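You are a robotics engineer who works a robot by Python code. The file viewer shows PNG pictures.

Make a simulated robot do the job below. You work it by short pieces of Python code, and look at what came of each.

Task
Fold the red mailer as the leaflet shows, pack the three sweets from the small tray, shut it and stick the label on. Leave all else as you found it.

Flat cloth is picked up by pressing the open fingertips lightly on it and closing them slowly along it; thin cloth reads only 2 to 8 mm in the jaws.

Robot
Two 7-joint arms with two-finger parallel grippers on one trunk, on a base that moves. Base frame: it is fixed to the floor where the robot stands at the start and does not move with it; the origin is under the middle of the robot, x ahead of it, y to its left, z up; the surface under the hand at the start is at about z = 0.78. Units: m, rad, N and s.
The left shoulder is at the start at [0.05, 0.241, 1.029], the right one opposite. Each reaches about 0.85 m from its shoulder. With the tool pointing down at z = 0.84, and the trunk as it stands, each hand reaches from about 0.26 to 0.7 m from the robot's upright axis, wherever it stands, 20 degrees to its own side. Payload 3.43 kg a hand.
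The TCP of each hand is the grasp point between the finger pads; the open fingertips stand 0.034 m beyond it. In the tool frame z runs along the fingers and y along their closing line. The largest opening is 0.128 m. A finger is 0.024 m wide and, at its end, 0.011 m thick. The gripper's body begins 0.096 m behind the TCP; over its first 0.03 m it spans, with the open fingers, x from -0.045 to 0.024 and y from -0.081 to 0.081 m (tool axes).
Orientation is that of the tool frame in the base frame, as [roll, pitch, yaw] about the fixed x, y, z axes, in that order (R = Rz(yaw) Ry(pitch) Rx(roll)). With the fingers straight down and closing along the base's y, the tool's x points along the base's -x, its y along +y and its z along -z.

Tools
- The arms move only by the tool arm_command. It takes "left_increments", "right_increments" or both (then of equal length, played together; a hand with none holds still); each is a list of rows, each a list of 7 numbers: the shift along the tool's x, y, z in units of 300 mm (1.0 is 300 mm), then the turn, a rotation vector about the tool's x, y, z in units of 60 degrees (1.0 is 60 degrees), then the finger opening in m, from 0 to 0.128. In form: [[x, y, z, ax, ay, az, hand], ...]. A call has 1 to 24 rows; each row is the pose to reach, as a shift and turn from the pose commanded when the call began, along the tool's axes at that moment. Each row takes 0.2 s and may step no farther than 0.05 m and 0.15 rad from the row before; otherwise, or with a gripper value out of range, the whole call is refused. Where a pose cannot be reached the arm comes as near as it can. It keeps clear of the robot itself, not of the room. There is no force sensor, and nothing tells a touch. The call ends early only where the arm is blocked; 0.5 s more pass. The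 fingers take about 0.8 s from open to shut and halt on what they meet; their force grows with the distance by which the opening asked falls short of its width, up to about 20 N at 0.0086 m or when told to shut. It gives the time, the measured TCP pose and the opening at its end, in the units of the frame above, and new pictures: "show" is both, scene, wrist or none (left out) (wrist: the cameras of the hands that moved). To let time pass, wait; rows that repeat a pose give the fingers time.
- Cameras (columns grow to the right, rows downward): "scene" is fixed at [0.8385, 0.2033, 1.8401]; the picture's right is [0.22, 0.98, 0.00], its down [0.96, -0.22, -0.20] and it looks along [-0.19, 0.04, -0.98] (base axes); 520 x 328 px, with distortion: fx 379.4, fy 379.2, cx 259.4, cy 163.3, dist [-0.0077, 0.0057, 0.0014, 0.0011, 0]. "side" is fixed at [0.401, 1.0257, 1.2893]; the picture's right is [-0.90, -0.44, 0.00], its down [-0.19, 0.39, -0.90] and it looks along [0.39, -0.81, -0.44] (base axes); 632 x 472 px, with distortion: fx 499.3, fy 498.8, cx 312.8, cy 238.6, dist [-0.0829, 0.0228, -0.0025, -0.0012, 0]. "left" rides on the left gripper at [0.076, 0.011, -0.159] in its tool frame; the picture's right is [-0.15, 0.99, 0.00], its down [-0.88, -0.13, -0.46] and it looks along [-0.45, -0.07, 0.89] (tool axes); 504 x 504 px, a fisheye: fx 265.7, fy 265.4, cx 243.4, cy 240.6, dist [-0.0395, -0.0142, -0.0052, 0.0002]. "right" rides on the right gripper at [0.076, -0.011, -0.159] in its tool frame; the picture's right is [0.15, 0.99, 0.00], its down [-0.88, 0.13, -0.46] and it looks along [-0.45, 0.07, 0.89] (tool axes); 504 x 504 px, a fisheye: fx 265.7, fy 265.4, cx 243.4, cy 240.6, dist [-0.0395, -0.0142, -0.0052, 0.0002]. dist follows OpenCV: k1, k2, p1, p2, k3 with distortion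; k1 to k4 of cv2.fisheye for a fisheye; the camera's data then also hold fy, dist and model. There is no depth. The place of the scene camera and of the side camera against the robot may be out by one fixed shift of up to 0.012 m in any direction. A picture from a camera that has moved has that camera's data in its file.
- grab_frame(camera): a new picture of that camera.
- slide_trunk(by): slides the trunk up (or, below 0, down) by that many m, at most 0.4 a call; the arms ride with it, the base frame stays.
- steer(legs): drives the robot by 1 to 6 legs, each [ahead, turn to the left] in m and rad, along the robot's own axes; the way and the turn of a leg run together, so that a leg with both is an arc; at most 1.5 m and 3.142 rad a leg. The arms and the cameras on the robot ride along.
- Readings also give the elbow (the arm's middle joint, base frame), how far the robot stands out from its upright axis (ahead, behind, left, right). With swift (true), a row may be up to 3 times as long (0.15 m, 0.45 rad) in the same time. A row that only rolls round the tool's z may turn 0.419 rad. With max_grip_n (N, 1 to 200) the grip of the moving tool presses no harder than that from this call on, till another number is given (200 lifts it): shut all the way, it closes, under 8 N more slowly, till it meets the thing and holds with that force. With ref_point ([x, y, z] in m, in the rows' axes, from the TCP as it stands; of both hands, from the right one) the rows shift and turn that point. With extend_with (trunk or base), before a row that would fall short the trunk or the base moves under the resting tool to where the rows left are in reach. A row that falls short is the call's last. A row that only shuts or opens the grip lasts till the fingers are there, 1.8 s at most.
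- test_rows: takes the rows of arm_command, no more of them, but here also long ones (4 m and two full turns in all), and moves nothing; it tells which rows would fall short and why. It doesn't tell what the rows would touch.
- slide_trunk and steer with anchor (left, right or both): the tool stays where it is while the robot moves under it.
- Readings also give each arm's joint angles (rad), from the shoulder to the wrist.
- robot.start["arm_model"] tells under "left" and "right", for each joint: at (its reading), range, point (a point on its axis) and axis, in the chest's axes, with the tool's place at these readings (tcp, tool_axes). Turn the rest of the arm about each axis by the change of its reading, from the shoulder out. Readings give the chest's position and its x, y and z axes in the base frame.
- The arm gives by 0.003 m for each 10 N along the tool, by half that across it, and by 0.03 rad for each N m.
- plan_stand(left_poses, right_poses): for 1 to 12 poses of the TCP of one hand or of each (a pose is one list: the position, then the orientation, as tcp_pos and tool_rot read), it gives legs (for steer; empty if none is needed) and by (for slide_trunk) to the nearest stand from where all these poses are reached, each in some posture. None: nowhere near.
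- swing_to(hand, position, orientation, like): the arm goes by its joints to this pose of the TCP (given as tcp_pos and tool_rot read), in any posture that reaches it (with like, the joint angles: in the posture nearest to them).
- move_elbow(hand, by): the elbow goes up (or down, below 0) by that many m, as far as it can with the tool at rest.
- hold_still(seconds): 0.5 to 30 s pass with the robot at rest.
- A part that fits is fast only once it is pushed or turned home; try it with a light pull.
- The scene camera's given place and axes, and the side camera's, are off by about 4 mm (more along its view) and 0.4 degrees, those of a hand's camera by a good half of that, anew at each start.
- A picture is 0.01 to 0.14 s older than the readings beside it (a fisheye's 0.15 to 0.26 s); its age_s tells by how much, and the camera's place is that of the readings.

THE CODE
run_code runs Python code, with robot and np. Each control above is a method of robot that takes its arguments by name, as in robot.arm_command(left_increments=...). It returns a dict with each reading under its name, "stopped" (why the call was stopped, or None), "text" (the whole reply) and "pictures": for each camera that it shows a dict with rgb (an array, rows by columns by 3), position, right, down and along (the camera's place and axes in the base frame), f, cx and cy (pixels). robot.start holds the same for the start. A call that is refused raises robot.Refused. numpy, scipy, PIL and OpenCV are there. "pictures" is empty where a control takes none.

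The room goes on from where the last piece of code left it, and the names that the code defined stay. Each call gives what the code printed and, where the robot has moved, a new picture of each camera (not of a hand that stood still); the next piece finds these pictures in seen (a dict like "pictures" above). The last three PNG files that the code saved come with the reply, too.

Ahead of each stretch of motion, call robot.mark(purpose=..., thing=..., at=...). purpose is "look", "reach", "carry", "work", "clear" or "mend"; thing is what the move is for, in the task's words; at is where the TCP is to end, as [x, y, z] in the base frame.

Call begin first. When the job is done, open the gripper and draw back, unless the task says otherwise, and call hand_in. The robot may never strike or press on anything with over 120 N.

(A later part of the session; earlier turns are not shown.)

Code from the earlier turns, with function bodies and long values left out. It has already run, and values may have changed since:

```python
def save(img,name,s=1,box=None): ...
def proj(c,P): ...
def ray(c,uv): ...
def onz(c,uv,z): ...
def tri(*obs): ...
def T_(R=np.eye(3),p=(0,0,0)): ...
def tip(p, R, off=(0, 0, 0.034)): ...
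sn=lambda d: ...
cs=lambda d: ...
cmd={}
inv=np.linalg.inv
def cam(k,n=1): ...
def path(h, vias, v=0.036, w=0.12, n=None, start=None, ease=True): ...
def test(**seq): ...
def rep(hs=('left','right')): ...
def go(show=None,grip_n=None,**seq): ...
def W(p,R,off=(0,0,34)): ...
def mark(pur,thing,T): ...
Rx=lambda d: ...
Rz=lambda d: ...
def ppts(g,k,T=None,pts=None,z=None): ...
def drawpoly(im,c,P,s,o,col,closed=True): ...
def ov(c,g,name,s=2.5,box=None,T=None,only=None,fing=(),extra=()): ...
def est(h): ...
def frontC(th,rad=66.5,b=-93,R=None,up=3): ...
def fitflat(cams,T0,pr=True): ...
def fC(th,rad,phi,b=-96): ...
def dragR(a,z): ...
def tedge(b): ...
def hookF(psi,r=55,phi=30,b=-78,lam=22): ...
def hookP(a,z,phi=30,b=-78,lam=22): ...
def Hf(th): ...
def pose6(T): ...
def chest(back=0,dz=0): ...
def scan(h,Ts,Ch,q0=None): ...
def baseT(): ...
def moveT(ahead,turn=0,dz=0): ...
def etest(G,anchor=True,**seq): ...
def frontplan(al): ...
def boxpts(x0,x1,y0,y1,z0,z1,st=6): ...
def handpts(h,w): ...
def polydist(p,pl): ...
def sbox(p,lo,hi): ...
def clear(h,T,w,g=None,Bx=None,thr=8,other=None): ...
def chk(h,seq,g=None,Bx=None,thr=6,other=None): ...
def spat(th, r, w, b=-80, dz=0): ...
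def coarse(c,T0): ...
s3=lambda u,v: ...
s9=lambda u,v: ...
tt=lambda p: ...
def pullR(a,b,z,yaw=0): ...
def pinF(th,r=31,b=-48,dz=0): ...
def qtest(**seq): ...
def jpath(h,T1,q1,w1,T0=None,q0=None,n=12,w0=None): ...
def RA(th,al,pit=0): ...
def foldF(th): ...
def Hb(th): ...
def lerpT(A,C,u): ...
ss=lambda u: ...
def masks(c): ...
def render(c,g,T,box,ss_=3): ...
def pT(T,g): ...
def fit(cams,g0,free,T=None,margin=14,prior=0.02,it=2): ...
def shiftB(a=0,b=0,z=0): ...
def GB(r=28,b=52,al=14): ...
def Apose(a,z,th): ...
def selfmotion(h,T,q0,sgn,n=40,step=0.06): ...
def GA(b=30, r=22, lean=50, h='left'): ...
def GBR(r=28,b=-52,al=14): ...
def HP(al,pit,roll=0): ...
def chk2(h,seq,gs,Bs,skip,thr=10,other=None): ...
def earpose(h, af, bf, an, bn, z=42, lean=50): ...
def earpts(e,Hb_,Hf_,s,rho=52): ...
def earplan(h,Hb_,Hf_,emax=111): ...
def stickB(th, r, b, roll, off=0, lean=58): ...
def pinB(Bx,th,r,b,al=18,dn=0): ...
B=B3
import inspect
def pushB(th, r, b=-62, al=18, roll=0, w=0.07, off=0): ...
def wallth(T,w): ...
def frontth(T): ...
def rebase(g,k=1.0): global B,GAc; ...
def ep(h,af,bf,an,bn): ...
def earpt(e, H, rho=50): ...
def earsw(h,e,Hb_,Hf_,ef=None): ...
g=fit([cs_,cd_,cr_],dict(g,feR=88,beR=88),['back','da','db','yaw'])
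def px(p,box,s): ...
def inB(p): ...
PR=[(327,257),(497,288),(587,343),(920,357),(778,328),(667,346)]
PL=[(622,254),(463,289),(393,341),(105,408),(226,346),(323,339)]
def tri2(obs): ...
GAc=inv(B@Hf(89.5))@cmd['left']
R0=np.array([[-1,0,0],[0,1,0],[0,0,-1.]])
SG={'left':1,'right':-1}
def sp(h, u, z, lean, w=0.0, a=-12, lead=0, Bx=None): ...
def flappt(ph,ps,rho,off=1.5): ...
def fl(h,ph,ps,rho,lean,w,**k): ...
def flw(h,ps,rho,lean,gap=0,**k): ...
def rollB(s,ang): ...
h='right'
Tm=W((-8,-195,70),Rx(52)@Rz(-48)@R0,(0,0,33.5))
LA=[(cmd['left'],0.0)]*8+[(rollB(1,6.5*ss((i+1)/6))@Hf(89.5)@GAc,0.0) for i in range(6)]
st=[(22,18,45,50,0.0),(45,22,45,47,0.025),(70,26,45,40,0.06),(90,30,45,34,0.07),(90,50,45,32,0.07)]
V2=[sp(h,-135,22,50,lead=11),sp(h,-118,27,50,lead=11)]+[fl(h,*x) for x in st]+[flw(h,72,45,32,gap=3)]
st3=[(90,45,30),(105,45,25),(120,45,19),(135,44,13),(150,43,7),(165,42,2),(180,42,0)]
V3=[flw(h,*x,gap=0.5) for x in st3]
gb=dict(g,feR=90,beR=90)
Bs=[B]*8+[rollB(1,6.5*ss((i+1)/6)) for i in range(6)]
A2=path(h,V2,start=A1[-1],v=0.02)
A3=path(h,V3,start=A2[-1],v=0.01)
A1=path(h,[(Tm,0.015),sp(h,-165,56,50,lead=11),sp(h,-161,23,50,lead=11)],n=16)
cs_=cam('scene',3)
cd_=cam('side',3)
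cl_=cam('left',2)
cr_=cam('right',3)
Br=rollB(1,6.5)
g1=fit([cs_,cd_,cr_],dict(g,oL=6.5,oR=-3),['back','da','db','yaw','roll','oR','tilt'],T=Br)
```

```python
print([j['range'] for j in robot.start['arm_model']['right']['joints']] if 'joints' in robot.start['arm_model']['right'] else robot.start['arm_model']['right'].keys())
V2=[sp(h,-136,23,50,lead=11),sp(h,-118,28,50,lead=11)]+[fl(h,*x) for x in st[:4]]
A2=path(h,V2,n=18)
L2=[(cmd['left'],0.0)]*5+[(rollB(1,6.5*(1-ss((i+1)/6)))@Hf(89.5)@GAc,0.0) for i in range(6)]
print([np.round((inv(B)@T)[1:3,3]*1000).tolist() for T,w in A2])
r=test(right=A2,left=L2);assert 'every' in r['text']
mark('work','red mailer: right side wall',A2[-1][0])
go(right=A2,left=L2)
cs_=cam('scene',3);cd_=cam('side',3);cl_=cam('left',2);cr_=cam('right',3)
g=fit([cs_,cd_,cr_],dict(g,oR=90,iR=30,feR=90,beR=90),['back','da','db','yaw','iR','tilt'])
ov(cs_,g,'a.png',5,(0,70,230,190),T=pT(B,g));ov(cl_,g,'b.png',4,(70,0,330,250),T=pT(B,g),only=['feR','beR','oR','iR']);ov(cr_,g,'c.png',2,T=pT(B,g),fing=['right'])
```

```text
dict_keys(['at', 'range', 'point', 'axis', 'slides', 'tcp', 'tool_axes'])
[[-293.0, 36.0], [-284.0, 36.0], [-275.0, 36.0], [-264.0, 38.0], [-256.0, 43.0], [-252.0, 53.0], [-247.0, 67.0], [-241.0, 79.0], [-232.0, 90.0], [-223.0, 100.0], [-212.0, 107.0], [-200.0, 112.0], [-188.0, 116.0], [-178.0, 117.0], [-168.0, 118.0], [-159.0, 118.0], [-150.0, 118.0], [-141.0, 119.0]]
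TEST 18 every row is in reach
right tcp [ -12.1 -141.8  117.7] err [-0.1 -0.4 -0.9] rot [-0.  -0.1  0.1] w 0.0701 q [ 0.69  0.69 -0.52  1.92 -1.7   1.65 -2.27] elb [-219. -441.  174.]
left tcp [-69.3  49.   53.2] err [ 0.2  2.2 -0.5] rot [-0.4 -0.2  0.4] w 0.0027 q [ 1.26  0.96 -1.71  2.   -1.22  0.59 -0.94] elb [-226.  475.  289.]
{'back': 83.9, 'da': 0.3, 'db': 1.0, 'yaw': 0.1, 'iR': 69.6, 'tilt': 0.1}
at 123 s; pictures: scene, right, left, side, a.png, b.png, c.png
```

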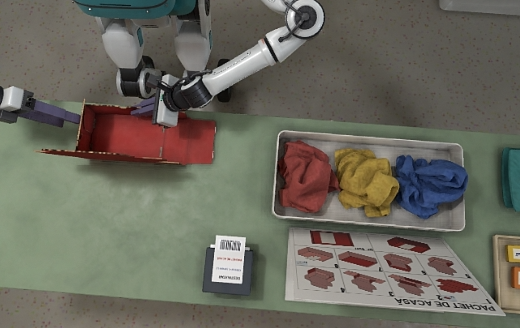

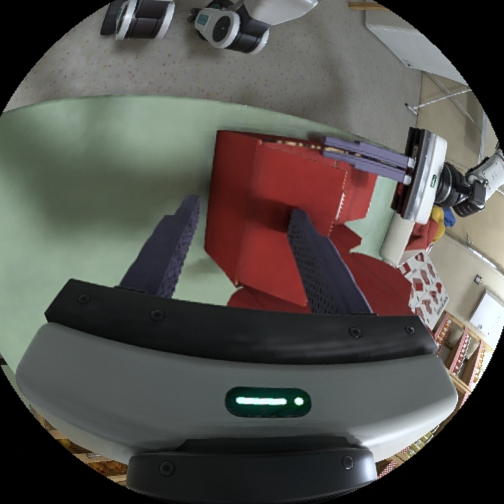

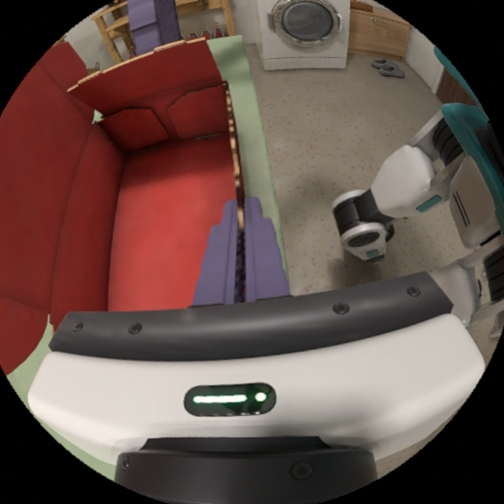

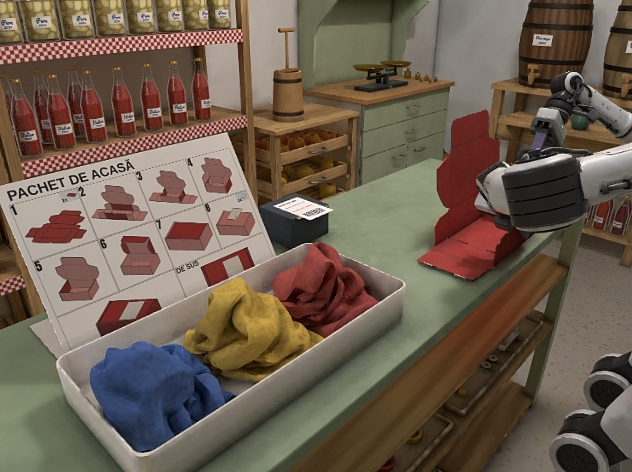

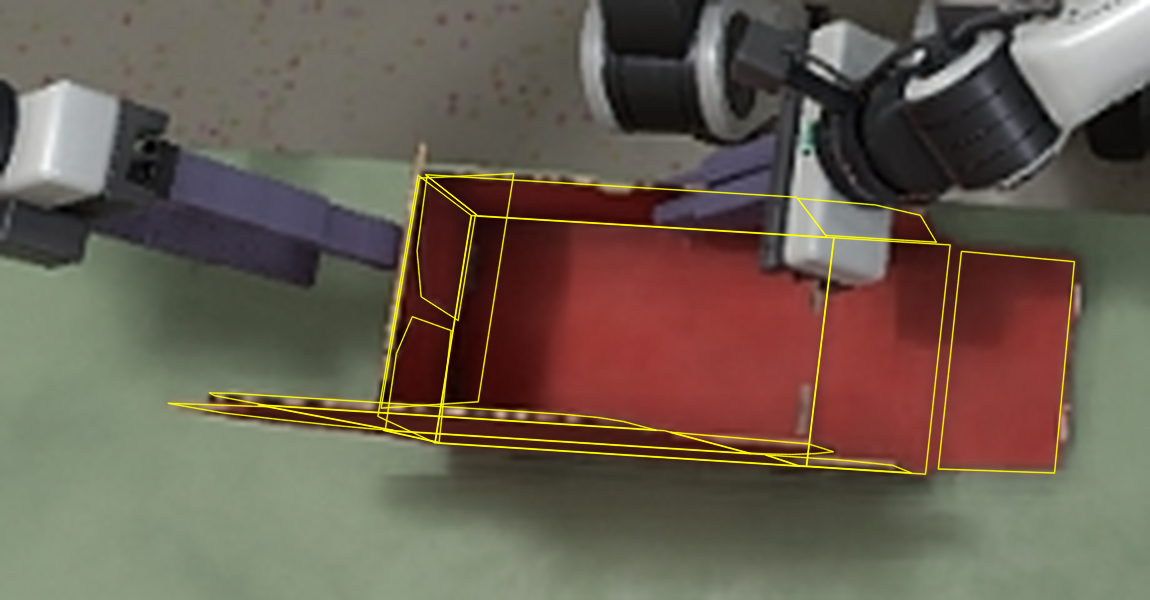

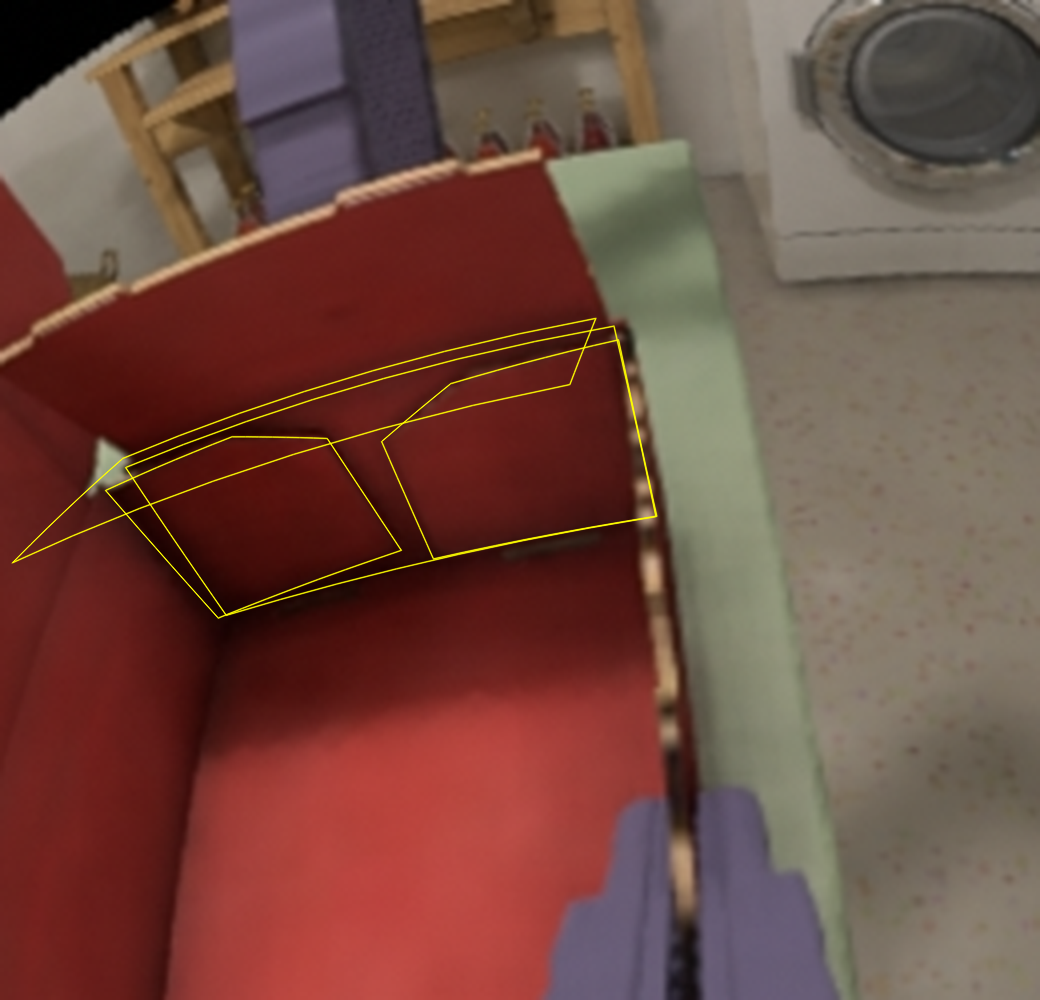

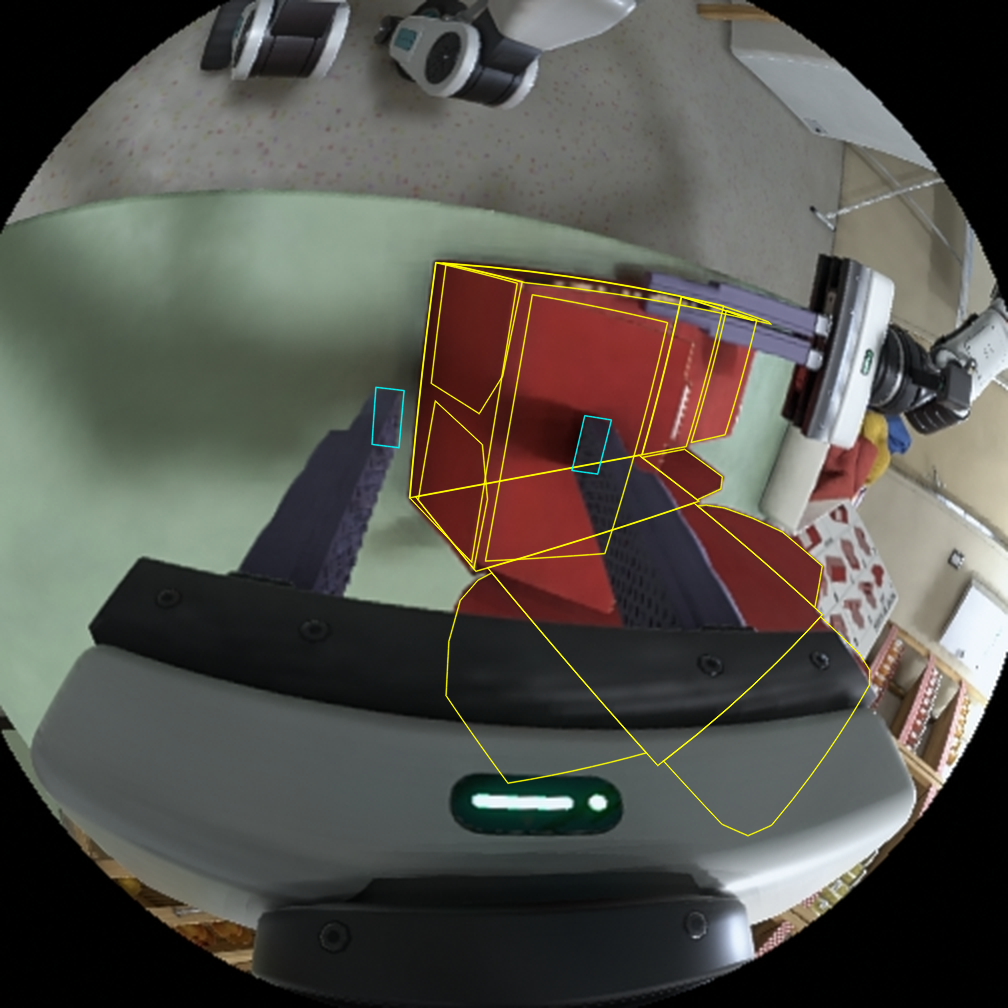

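```python
g.update(iR=30,da=0.3,db=0.8,yaw=0,tilt=0);rebase(g);GAc=inv(B@Hf(89.5))@cmd['left']
V3=[fl(h,*st[4]),flw(h,72,45,32,gap=3)]+[flw(h,*x,gap=0.5) for x in st3[:5]]
A3=path(h,V3,n=16)
r=test(right=A3);assert 'every' in r['text']
mark('work','red mailer: right inner wall',A3[-1][0])
go(right=A3)
cs_=cam('scene',3);cd_=cam('side',3);cl_=cam('left',3);cr_=cam('right',3)
g=fit([cs_,cd_,cr_],dict(g,iR=150),['back','da','db','yaw','oR'])
ov(cs_,g,'a.png',5,(0,70,230,190),T=pT(B,g));ov(cl_,g,'b.png',4,(70,0,330,250),T=pT(B,g),only=['iR']);ov(cr_,g,'c.png',3,(100,100,450,350),T=pT(B,g),fing=['right'],only=['iR'])
```

```text
TEST 16 every row is in reach
right tcp [-12.2 -97.1  67.8] err [-0.2  0.7  1.1] rot [ 0.3 -0.5  0. ] w 0.0324 q [ 1.02  0.5  -1.06  1.83 -1.95  1.76 -1.97] elb [-145. -387.  217.]
{'back': 86.0, 'da': -1.3, 'db': -0.1, 'yaw': -0.0, 'oR': 88.9}
at 126 s; pictures: scene, right, side, a.png, b.png, c.png
```

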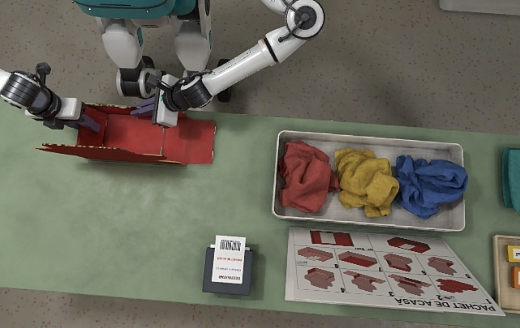

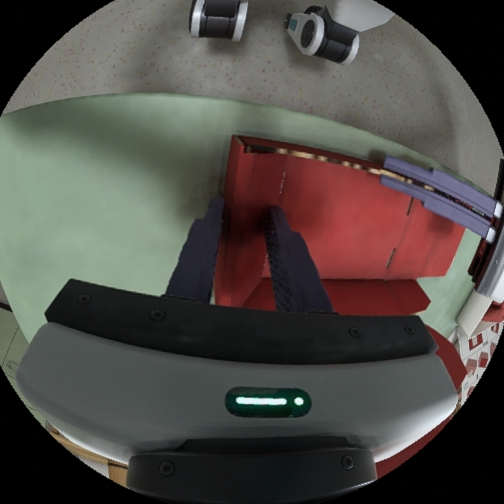

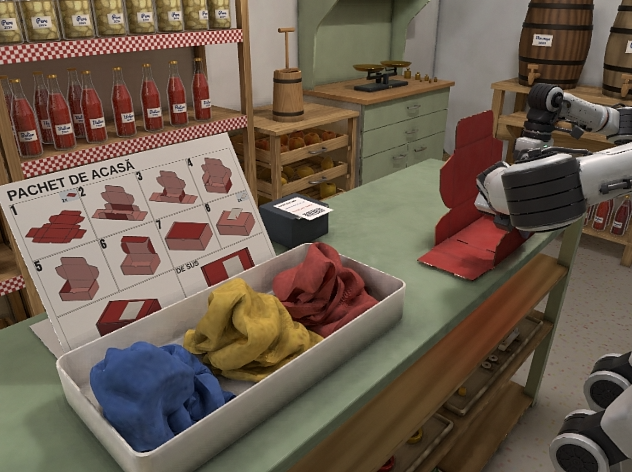

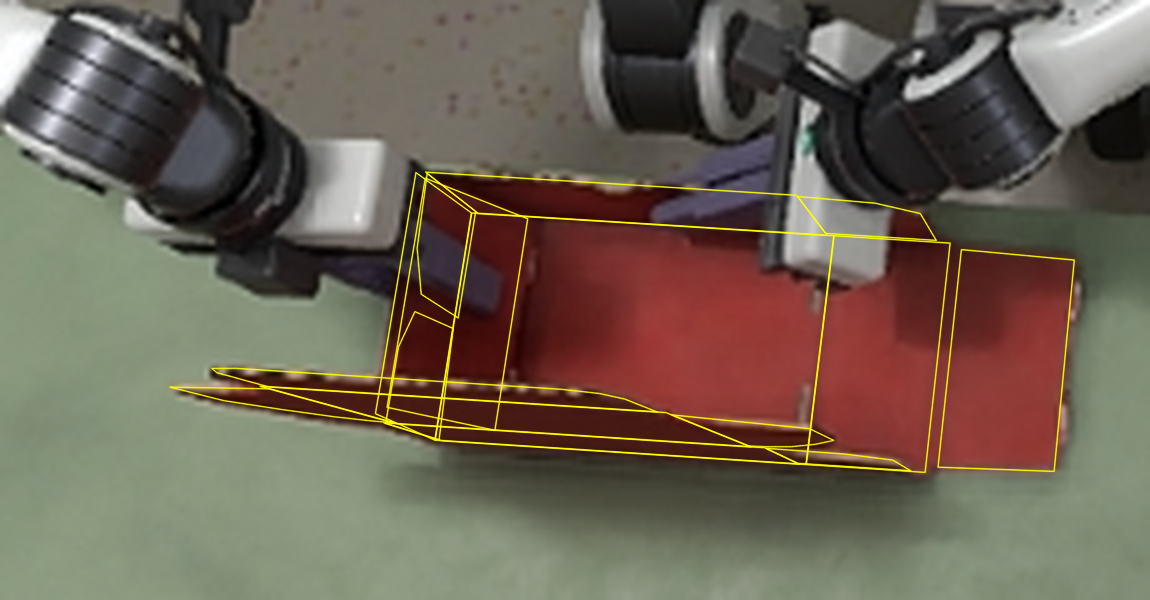

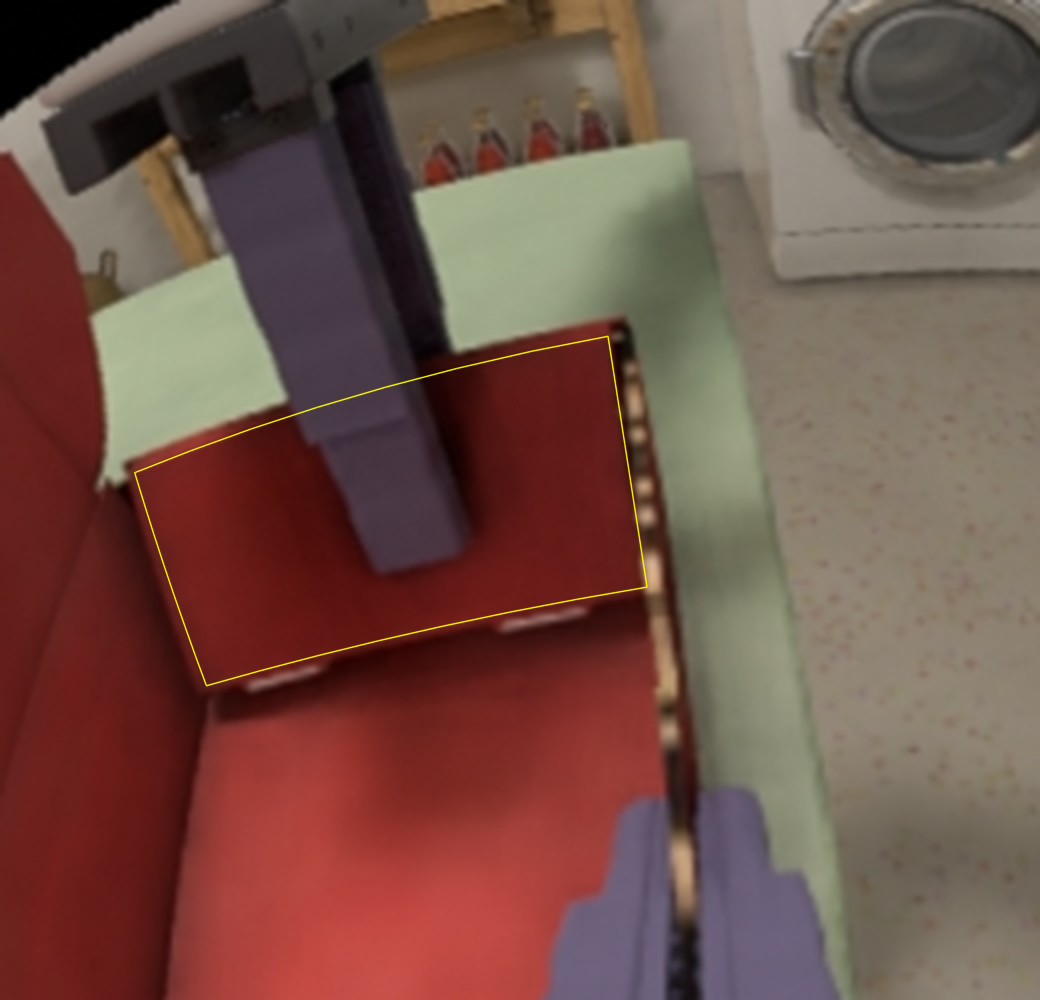

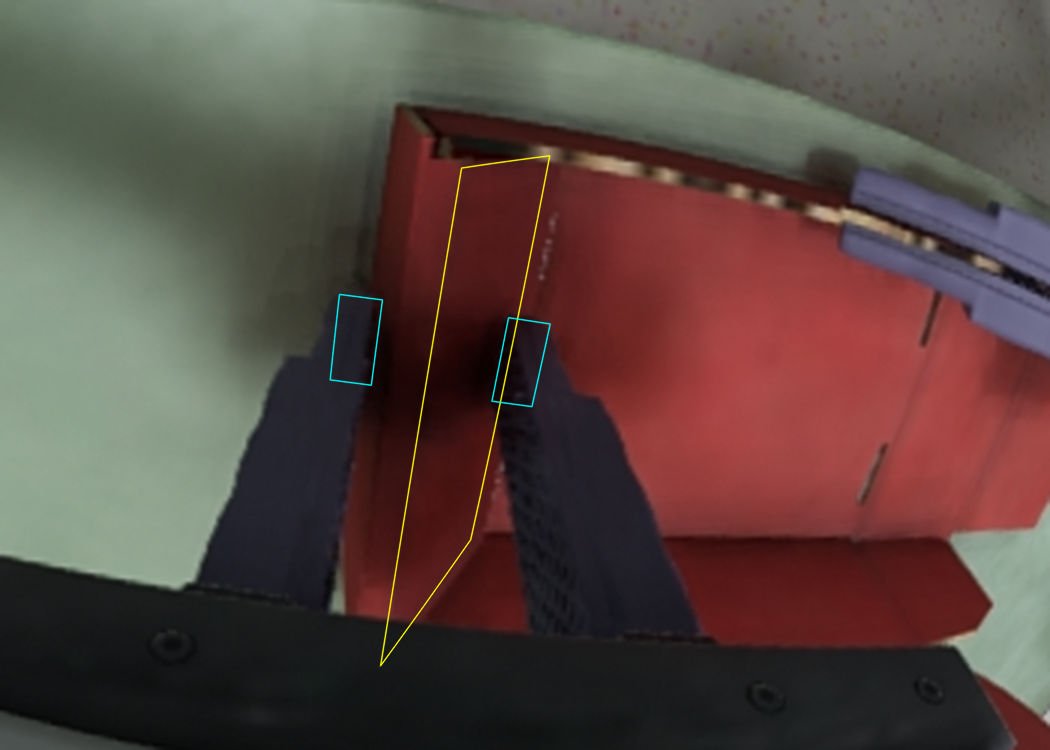

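```python
V4=[flw(h,165,42,2,gap=0.3),flw(h,180,42,0,gap=0.0)]
A4=path(h,V4,n=5);A4+=[(A4[-1][0],0.003)]
mark('work','red mailer: right inner wall',A4[-1][0])
go(right=A4)
cs_=cam('scene',3);cd_=cam('side',3);cl_=cam('left',4);cr_=cam('right',4)
g=fit([cs_,cd_,cr_],dict(g,iR=180),['back','da','db','yaw','oR'])
ov(cs_,g,'a.png',5,(0,70,230,190),T=pT(B,g),only=['back','lid']);save(cl_['rgb'],'b.png',6,(80,60,260,200));save(cr_['rgb'],'c.png',5,(160,110,400,330))
```

```text
right tcp [ -12.4 -100.4   65. ] err [-0.4  3.6  3.5] rot [ 1.2 -0.3  0.2] w 0.0202 q [ 1.14  0.48 -1.2   1.79 -1.91  1.78 -1.92] elb [-127. -374.  238.]
{'back': 86.7, 'da': 0.0, 'db': -0.6, 'yaw': 0.2, 'oR': 90.0}
at 128 s; pictures: scene, right, side, a.png, b.png, c.png
```

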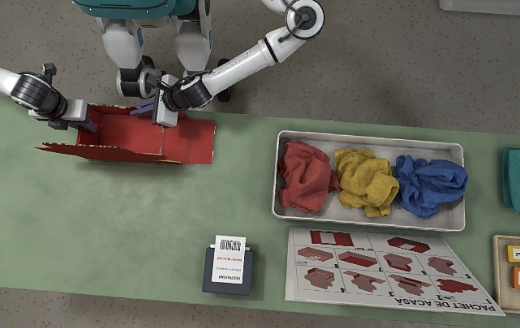

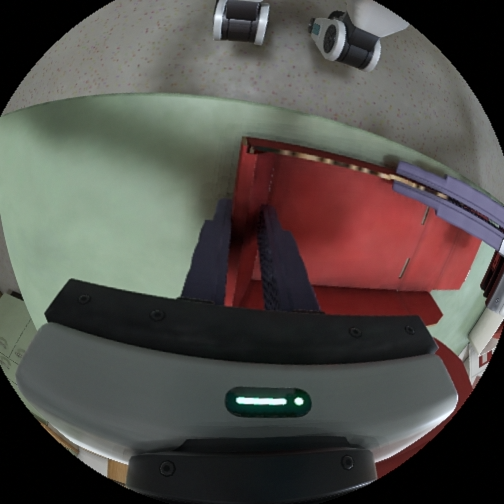

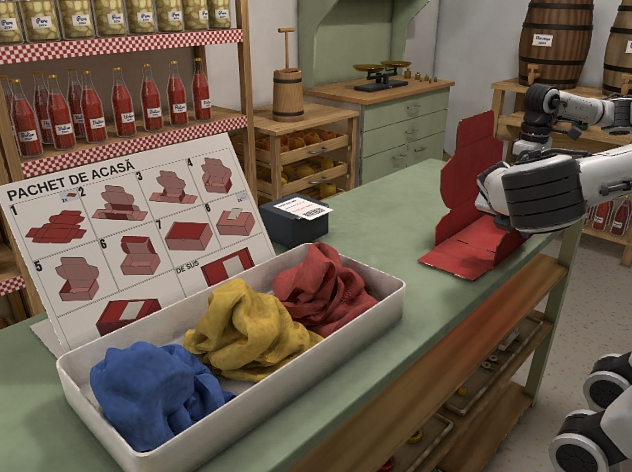

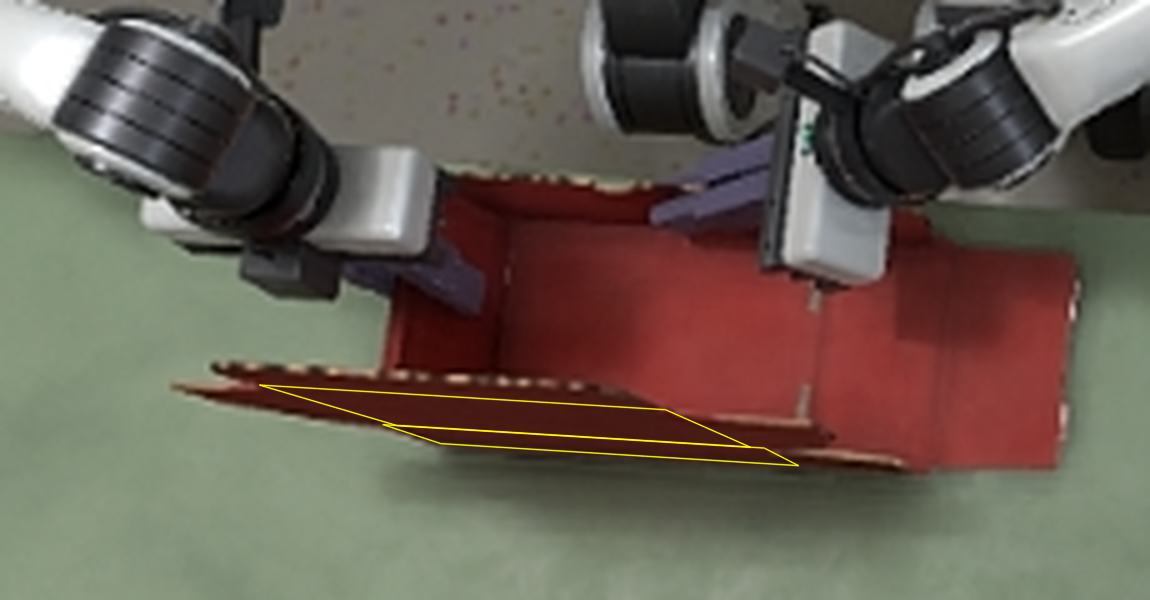

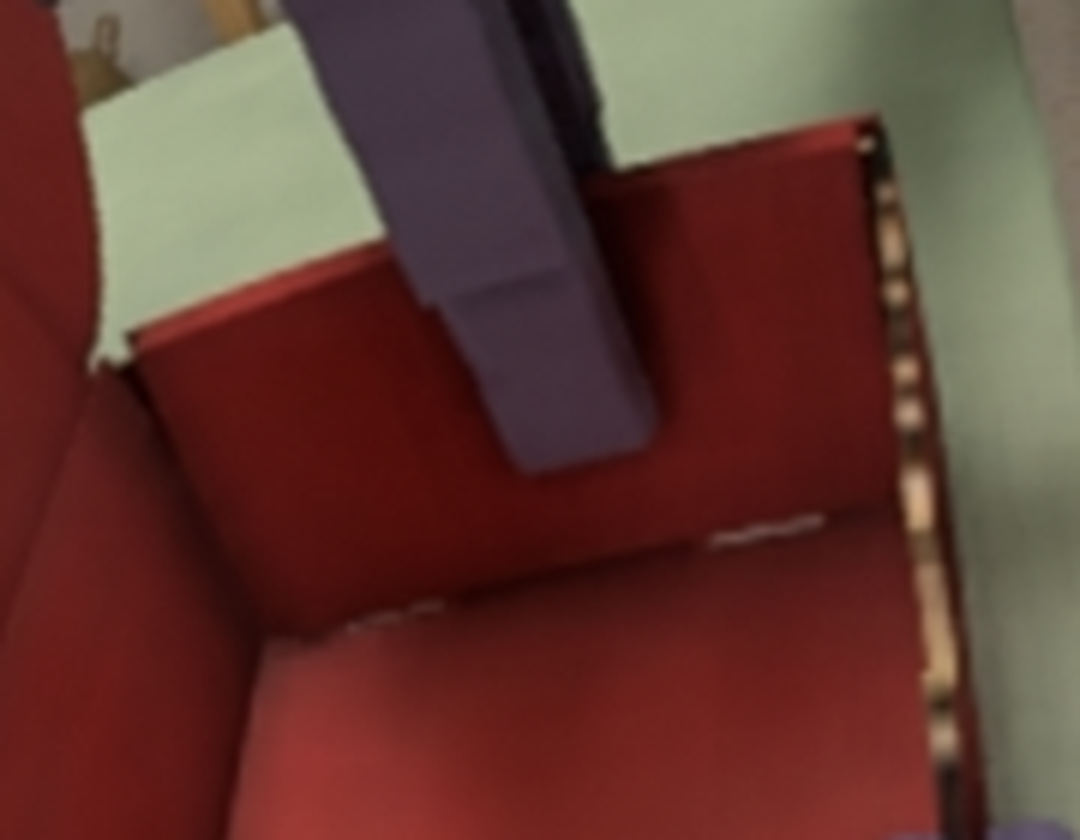

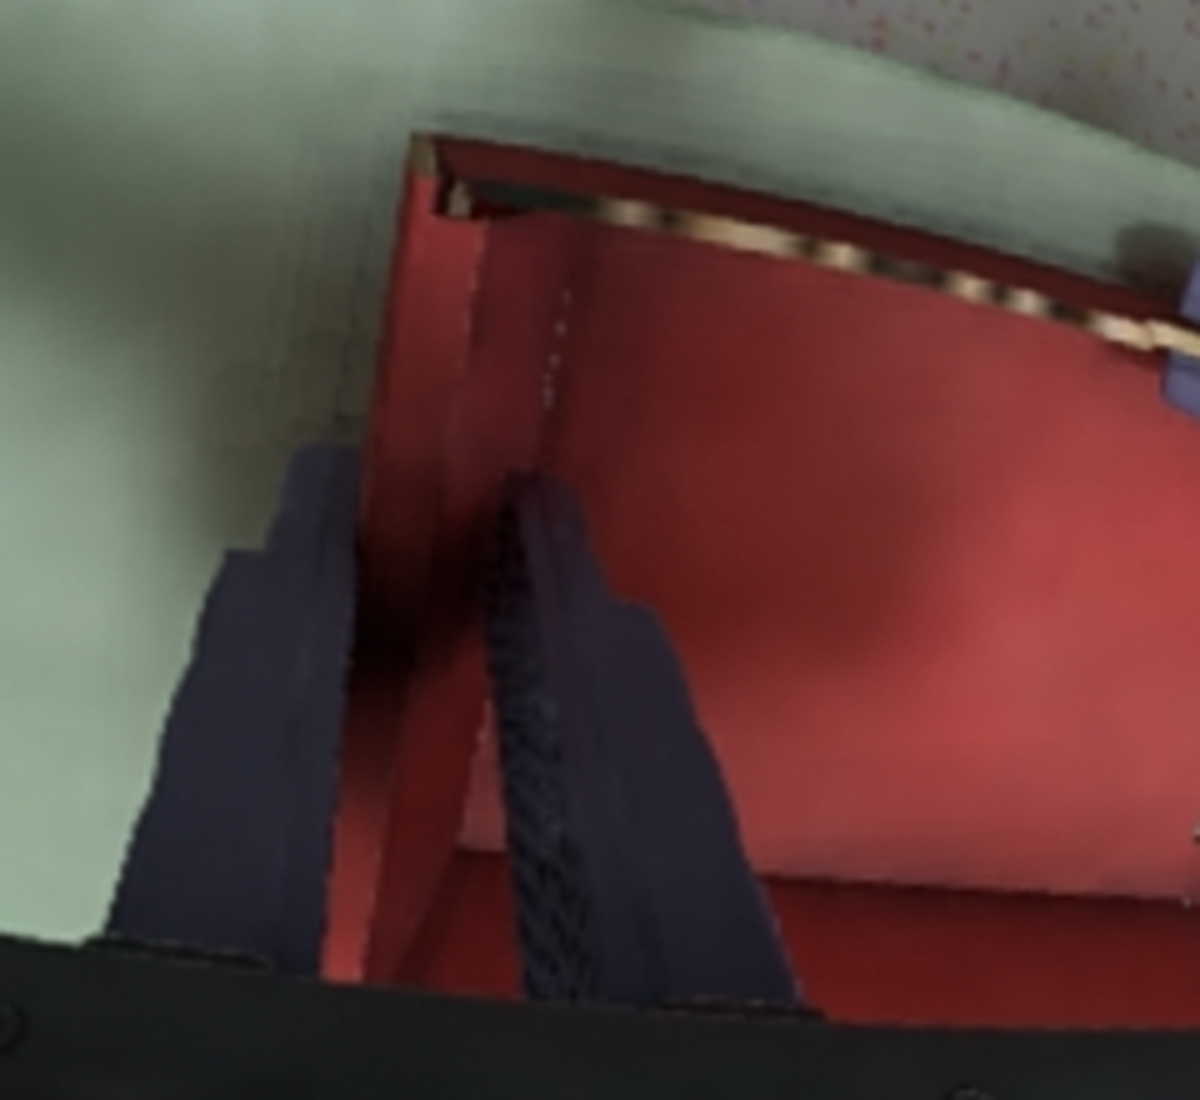

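```python
cl_=cam('left',10);cr_=cam('right',10);cs_=cam('scene',8)
z0=B[2,3]
for p in[(710,543),(824,521),(348,628),(443,605)]: print('tab',inB(onz(cl_,px(p,(80,60),6),z0+0.004)))
for p in[(567,292),(548,405)]: print('tabR',inB(onz(cr_,px(p,(160,110),5),z0+0.004)))
for a,b in[((856,146),(484,218)),((876,118),(422,178))]:
    p,e=tri2([(cl_,px(a,(80,60),6)),(cr_,px(b,(160,110),5))]);print('top',inB(p),e)
def gam(im,gm=0.55): return (255*(im/255.)**gm).astype(np.uint8)
save(gam(cl_['rgb']),'a.png',10,(170,65,250,165));save(gam(cr_['rgb']),'b.png',12,(225,125,305,215));save(gam(cs_['rgb']),'c.png',12,(60,95,130,165))
print(np.round((inv(B)@est('right'))[:3,3]*1000,1),np.round((inv(B)@est('left'))[:3,3]*1000,1),np.round((inv(B)@cmd['left'])[:3,3]*1000,1))
```

```text
tab [-27.4 -81.3   4. ]
tab [-48.6 -81.3   4. ]
tab [ 46.3 -81.2   4. ]
tab [ 25.5 -80.8   4. ]
tabR [-46.3 -80.1   4. ]
tabR [-26.2 -79.7   4. ]
top [ -66.9 -102.4   70.5] 0.7906250207201105
top [ -70.5 -110.    70.8] 0.787993253664003
[ -11.9 -100.3   64.3] [-71.7  46.8  52.6] [-69.8  46.   53.7]
at 128 s; pictures: a.png, b.png, c.png
```

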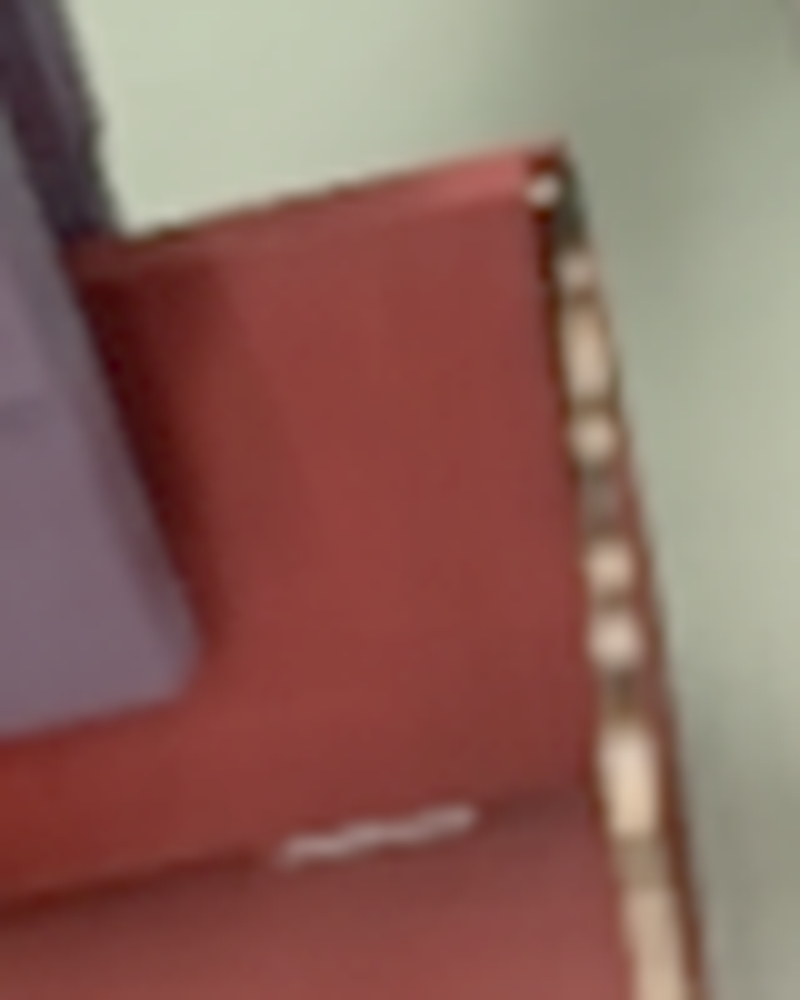

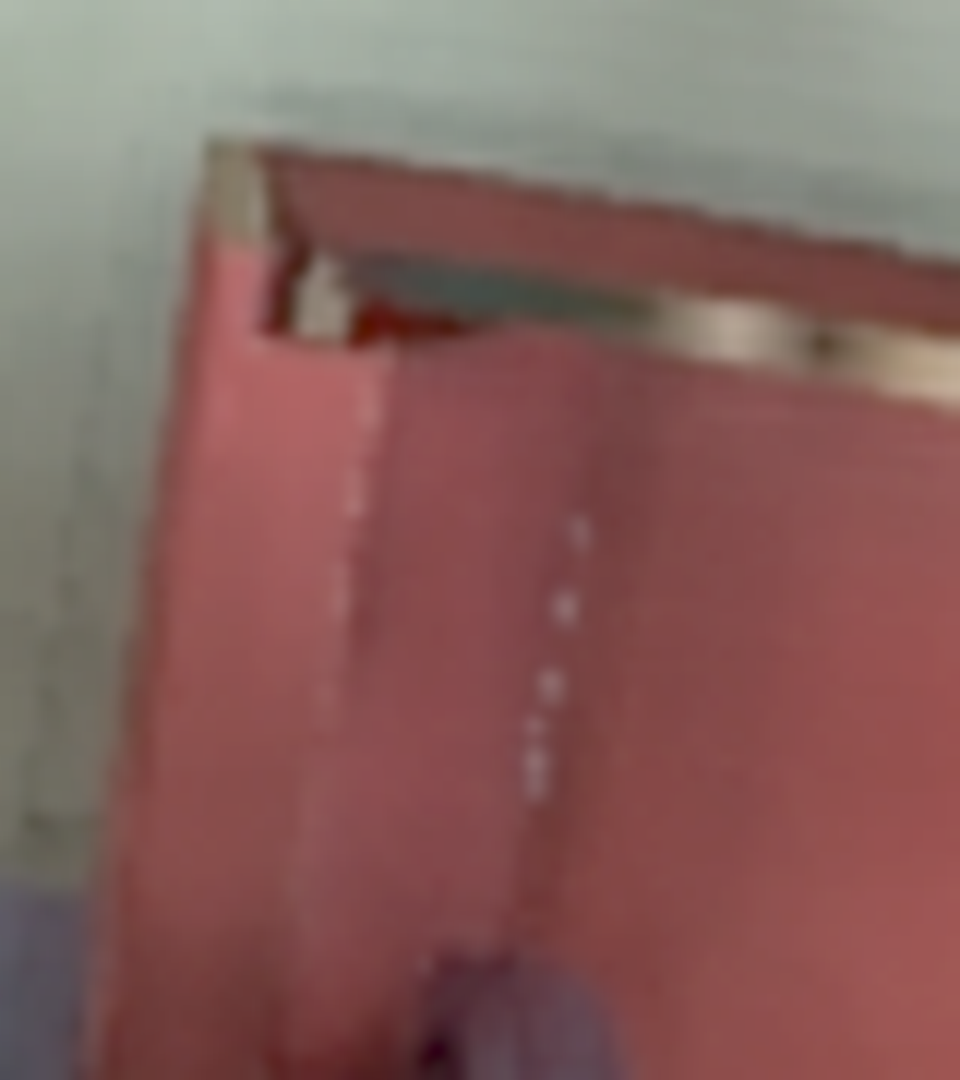

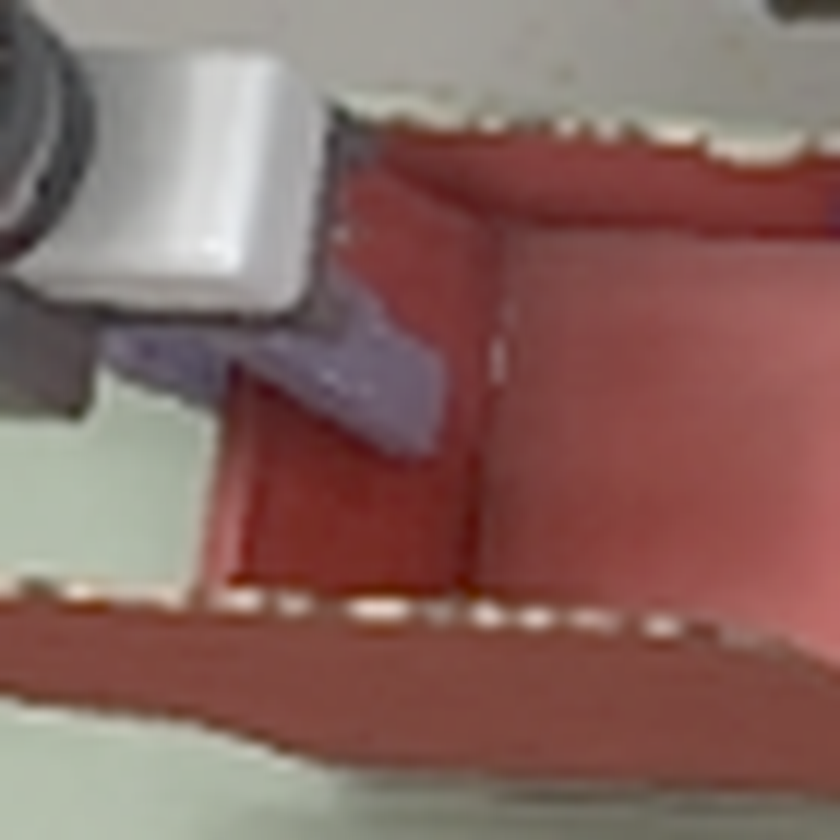

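```python
T0=cmd['right'].copy()
def sh(T,a=0,b=0,z=0):
    M=T.copy();M[:3,3]+=B[:3,:3]@np.array([a,b,z])/1000;return M
A5=[(sh(T0,z=z),0.0) for z in(2,4,6)]
mark('work','red mailer: right inner wall',A5[-1][0])
go(right=A5);rep(('left',))
cs_=cam('scene',3);cl_=cam('left',4);cr_=cam('right',4)
save(gam(cl_['rgb']),'a.png',6,(80,60,260,200));save(gam(cr_['rgb']),'b.png',5,(160,110,400,330))
```

```text
right tcp [ -13.4 -102.    65.6] err [-1.4  2.  -1.9] rot [ 1.   0.1 -0. ] w 0.02 q [ 1.18  0.49 -1.26  1.79 -1.87  1.74 -1.9 ] elb [-126. -381.  254.]
left tcp [-71.4  45.8  52.9] err [-1.6 -0.2 -0.8] rot [-0.5 -0.1  0.3] w 0.0027 q [ 1.25  0.95 -1.7   1.99 -1.21  0.59 -0.95] elb [-225.  474.  295.]
at 129 s; pictures: scene, side, a.png, b.png
```

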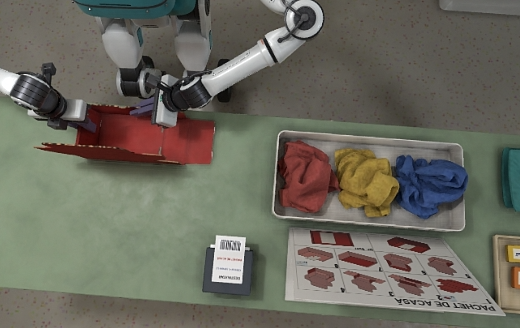

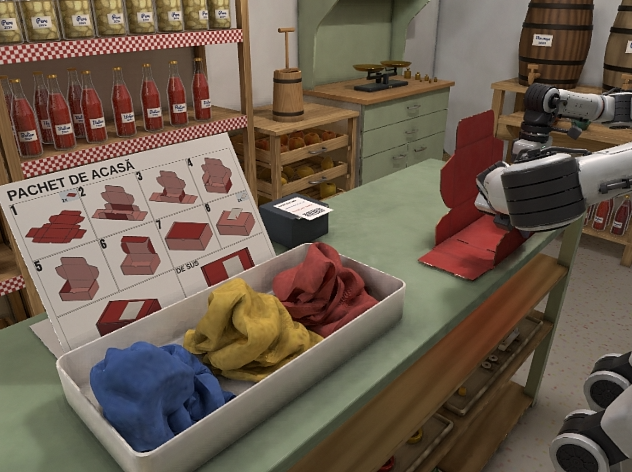

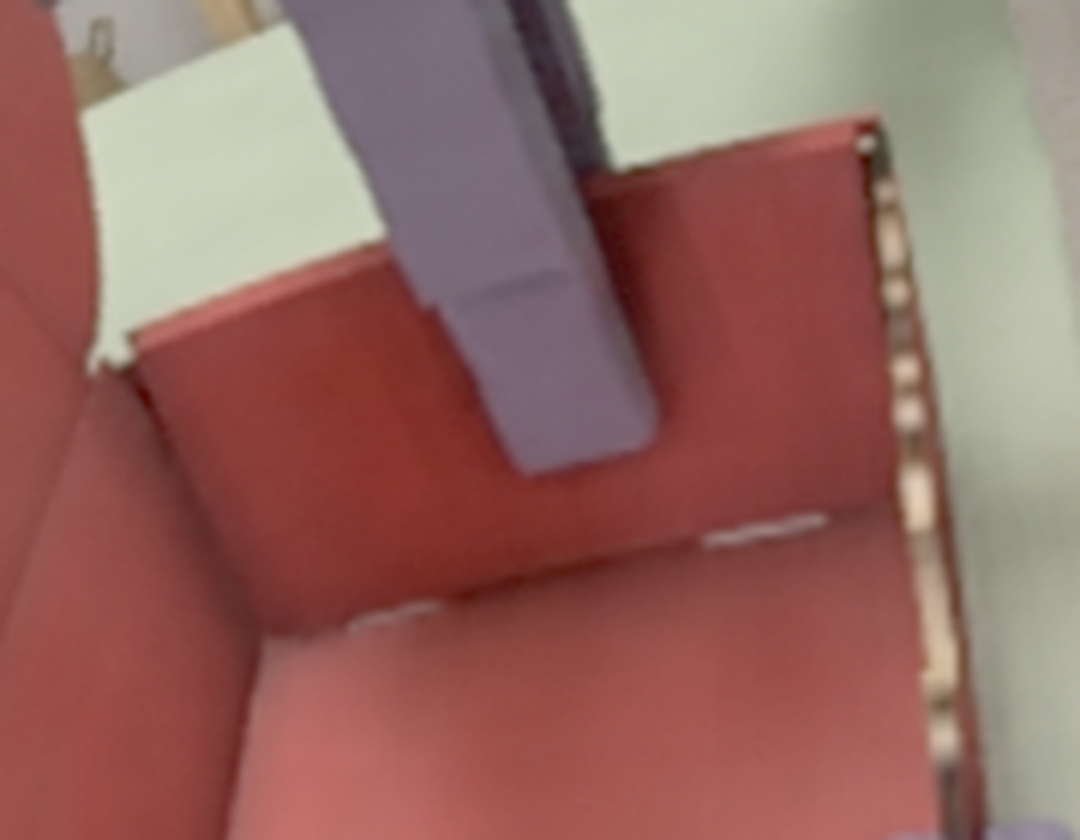

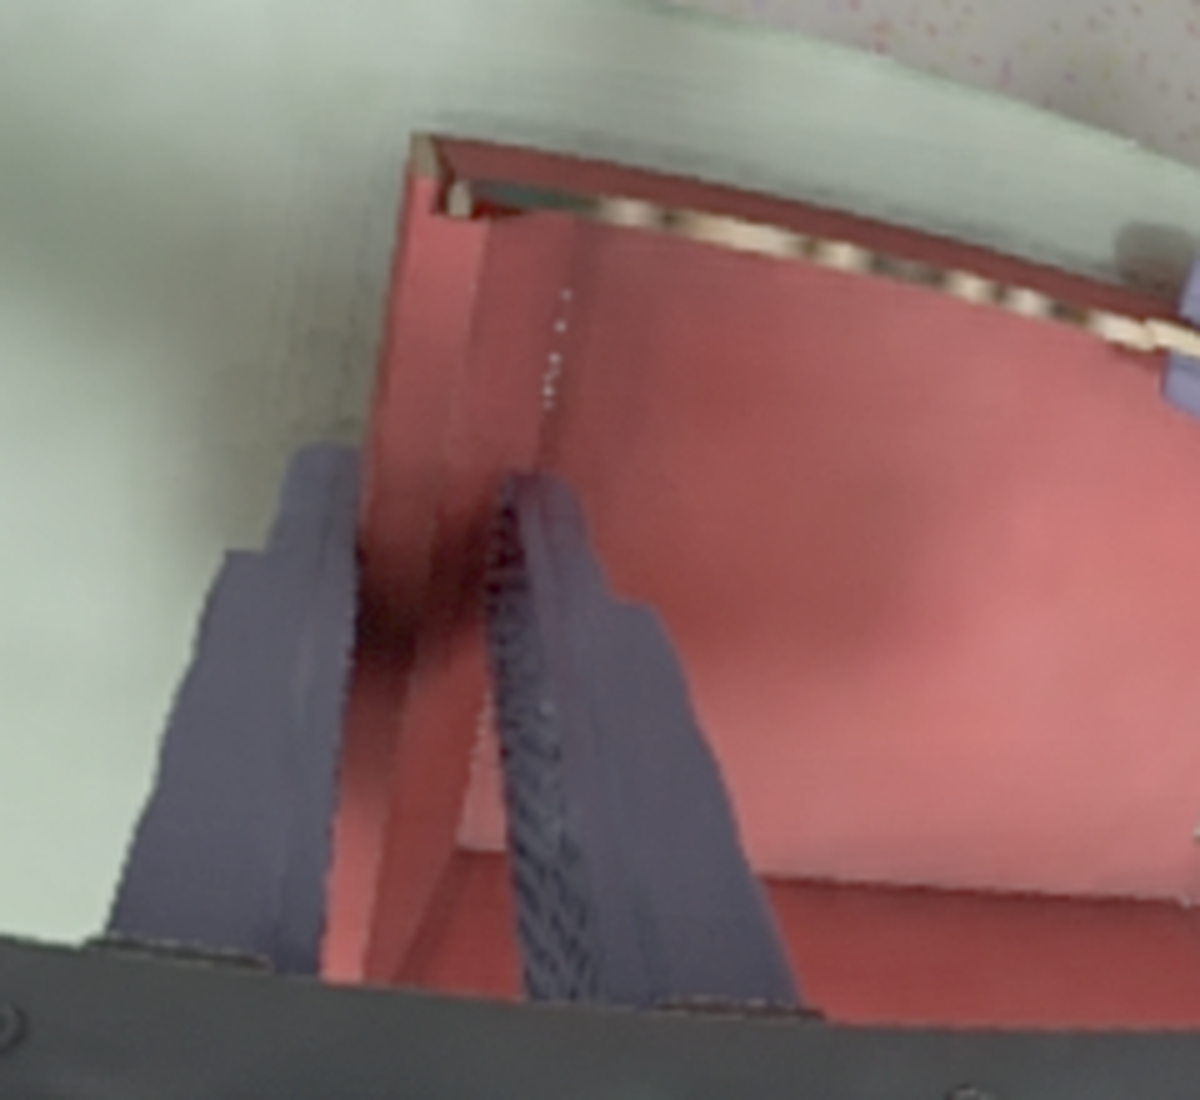

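```python
def sq(h,w,z,a=-4,gap=0.5,wc=None,Bx=None):
    T,_=sp(h,-1.5-gap+w,z,0,w/1000,a=a,Bx=Bx);return (T,(w if wc is None else wc)/1000)
D1=[sq(h,24,31,a=-12,wc=30),sq(h,33,27,a=-10,wc=34),sq(h,34,20,a=-8),sq(h,34,13,a=-6),sq(h,34,8),sq(h,33,7.5)]
D2=[sq(h,30,7.5,wc=27),sq(h,26,7.5,wc=21),sq(h,21,7.5,wc=14),sq(h,16,7.5,wc=7),sq(h,12,7.5,wc=1),sq(h,10,7.5,wc=0)]
mark('mend','red mailer: right inner wall',D2[-1][0])
go(right=D1+D2,grip_n=200);rep(('left',))
cs_=cam('scene',3);cl_=cam('left',4);cr_=cam('right',4)
save(gam(cl_['rgb']),'a.png',6,(80,60,260,200));save(gam(cr_['rgb']),'b.png',5,(160,90,400,330))
```

```text
right tcp [  -3.8 -103.8   41.5] err [0.2 0.7 0.5] rot [ 0.1 -0.3  0. ] w 0.0092 q [ 1.16  0.48 -1.3   1.74 -1.92  1.69 -1.94] elb [-128. -378.  247.]
left tcp [-69.5  47.9  51.8] err [ 0.3  1.9 -1.9] rot [-0.  -0.3  0.4] w 0.0027 q [ 1.26  0.96 -1.71  2.   -1.22  0.59 -0.94] elb [-224.  471.  294.]
at 132 s; pictures: scene, right, side, a.png, b.png
```

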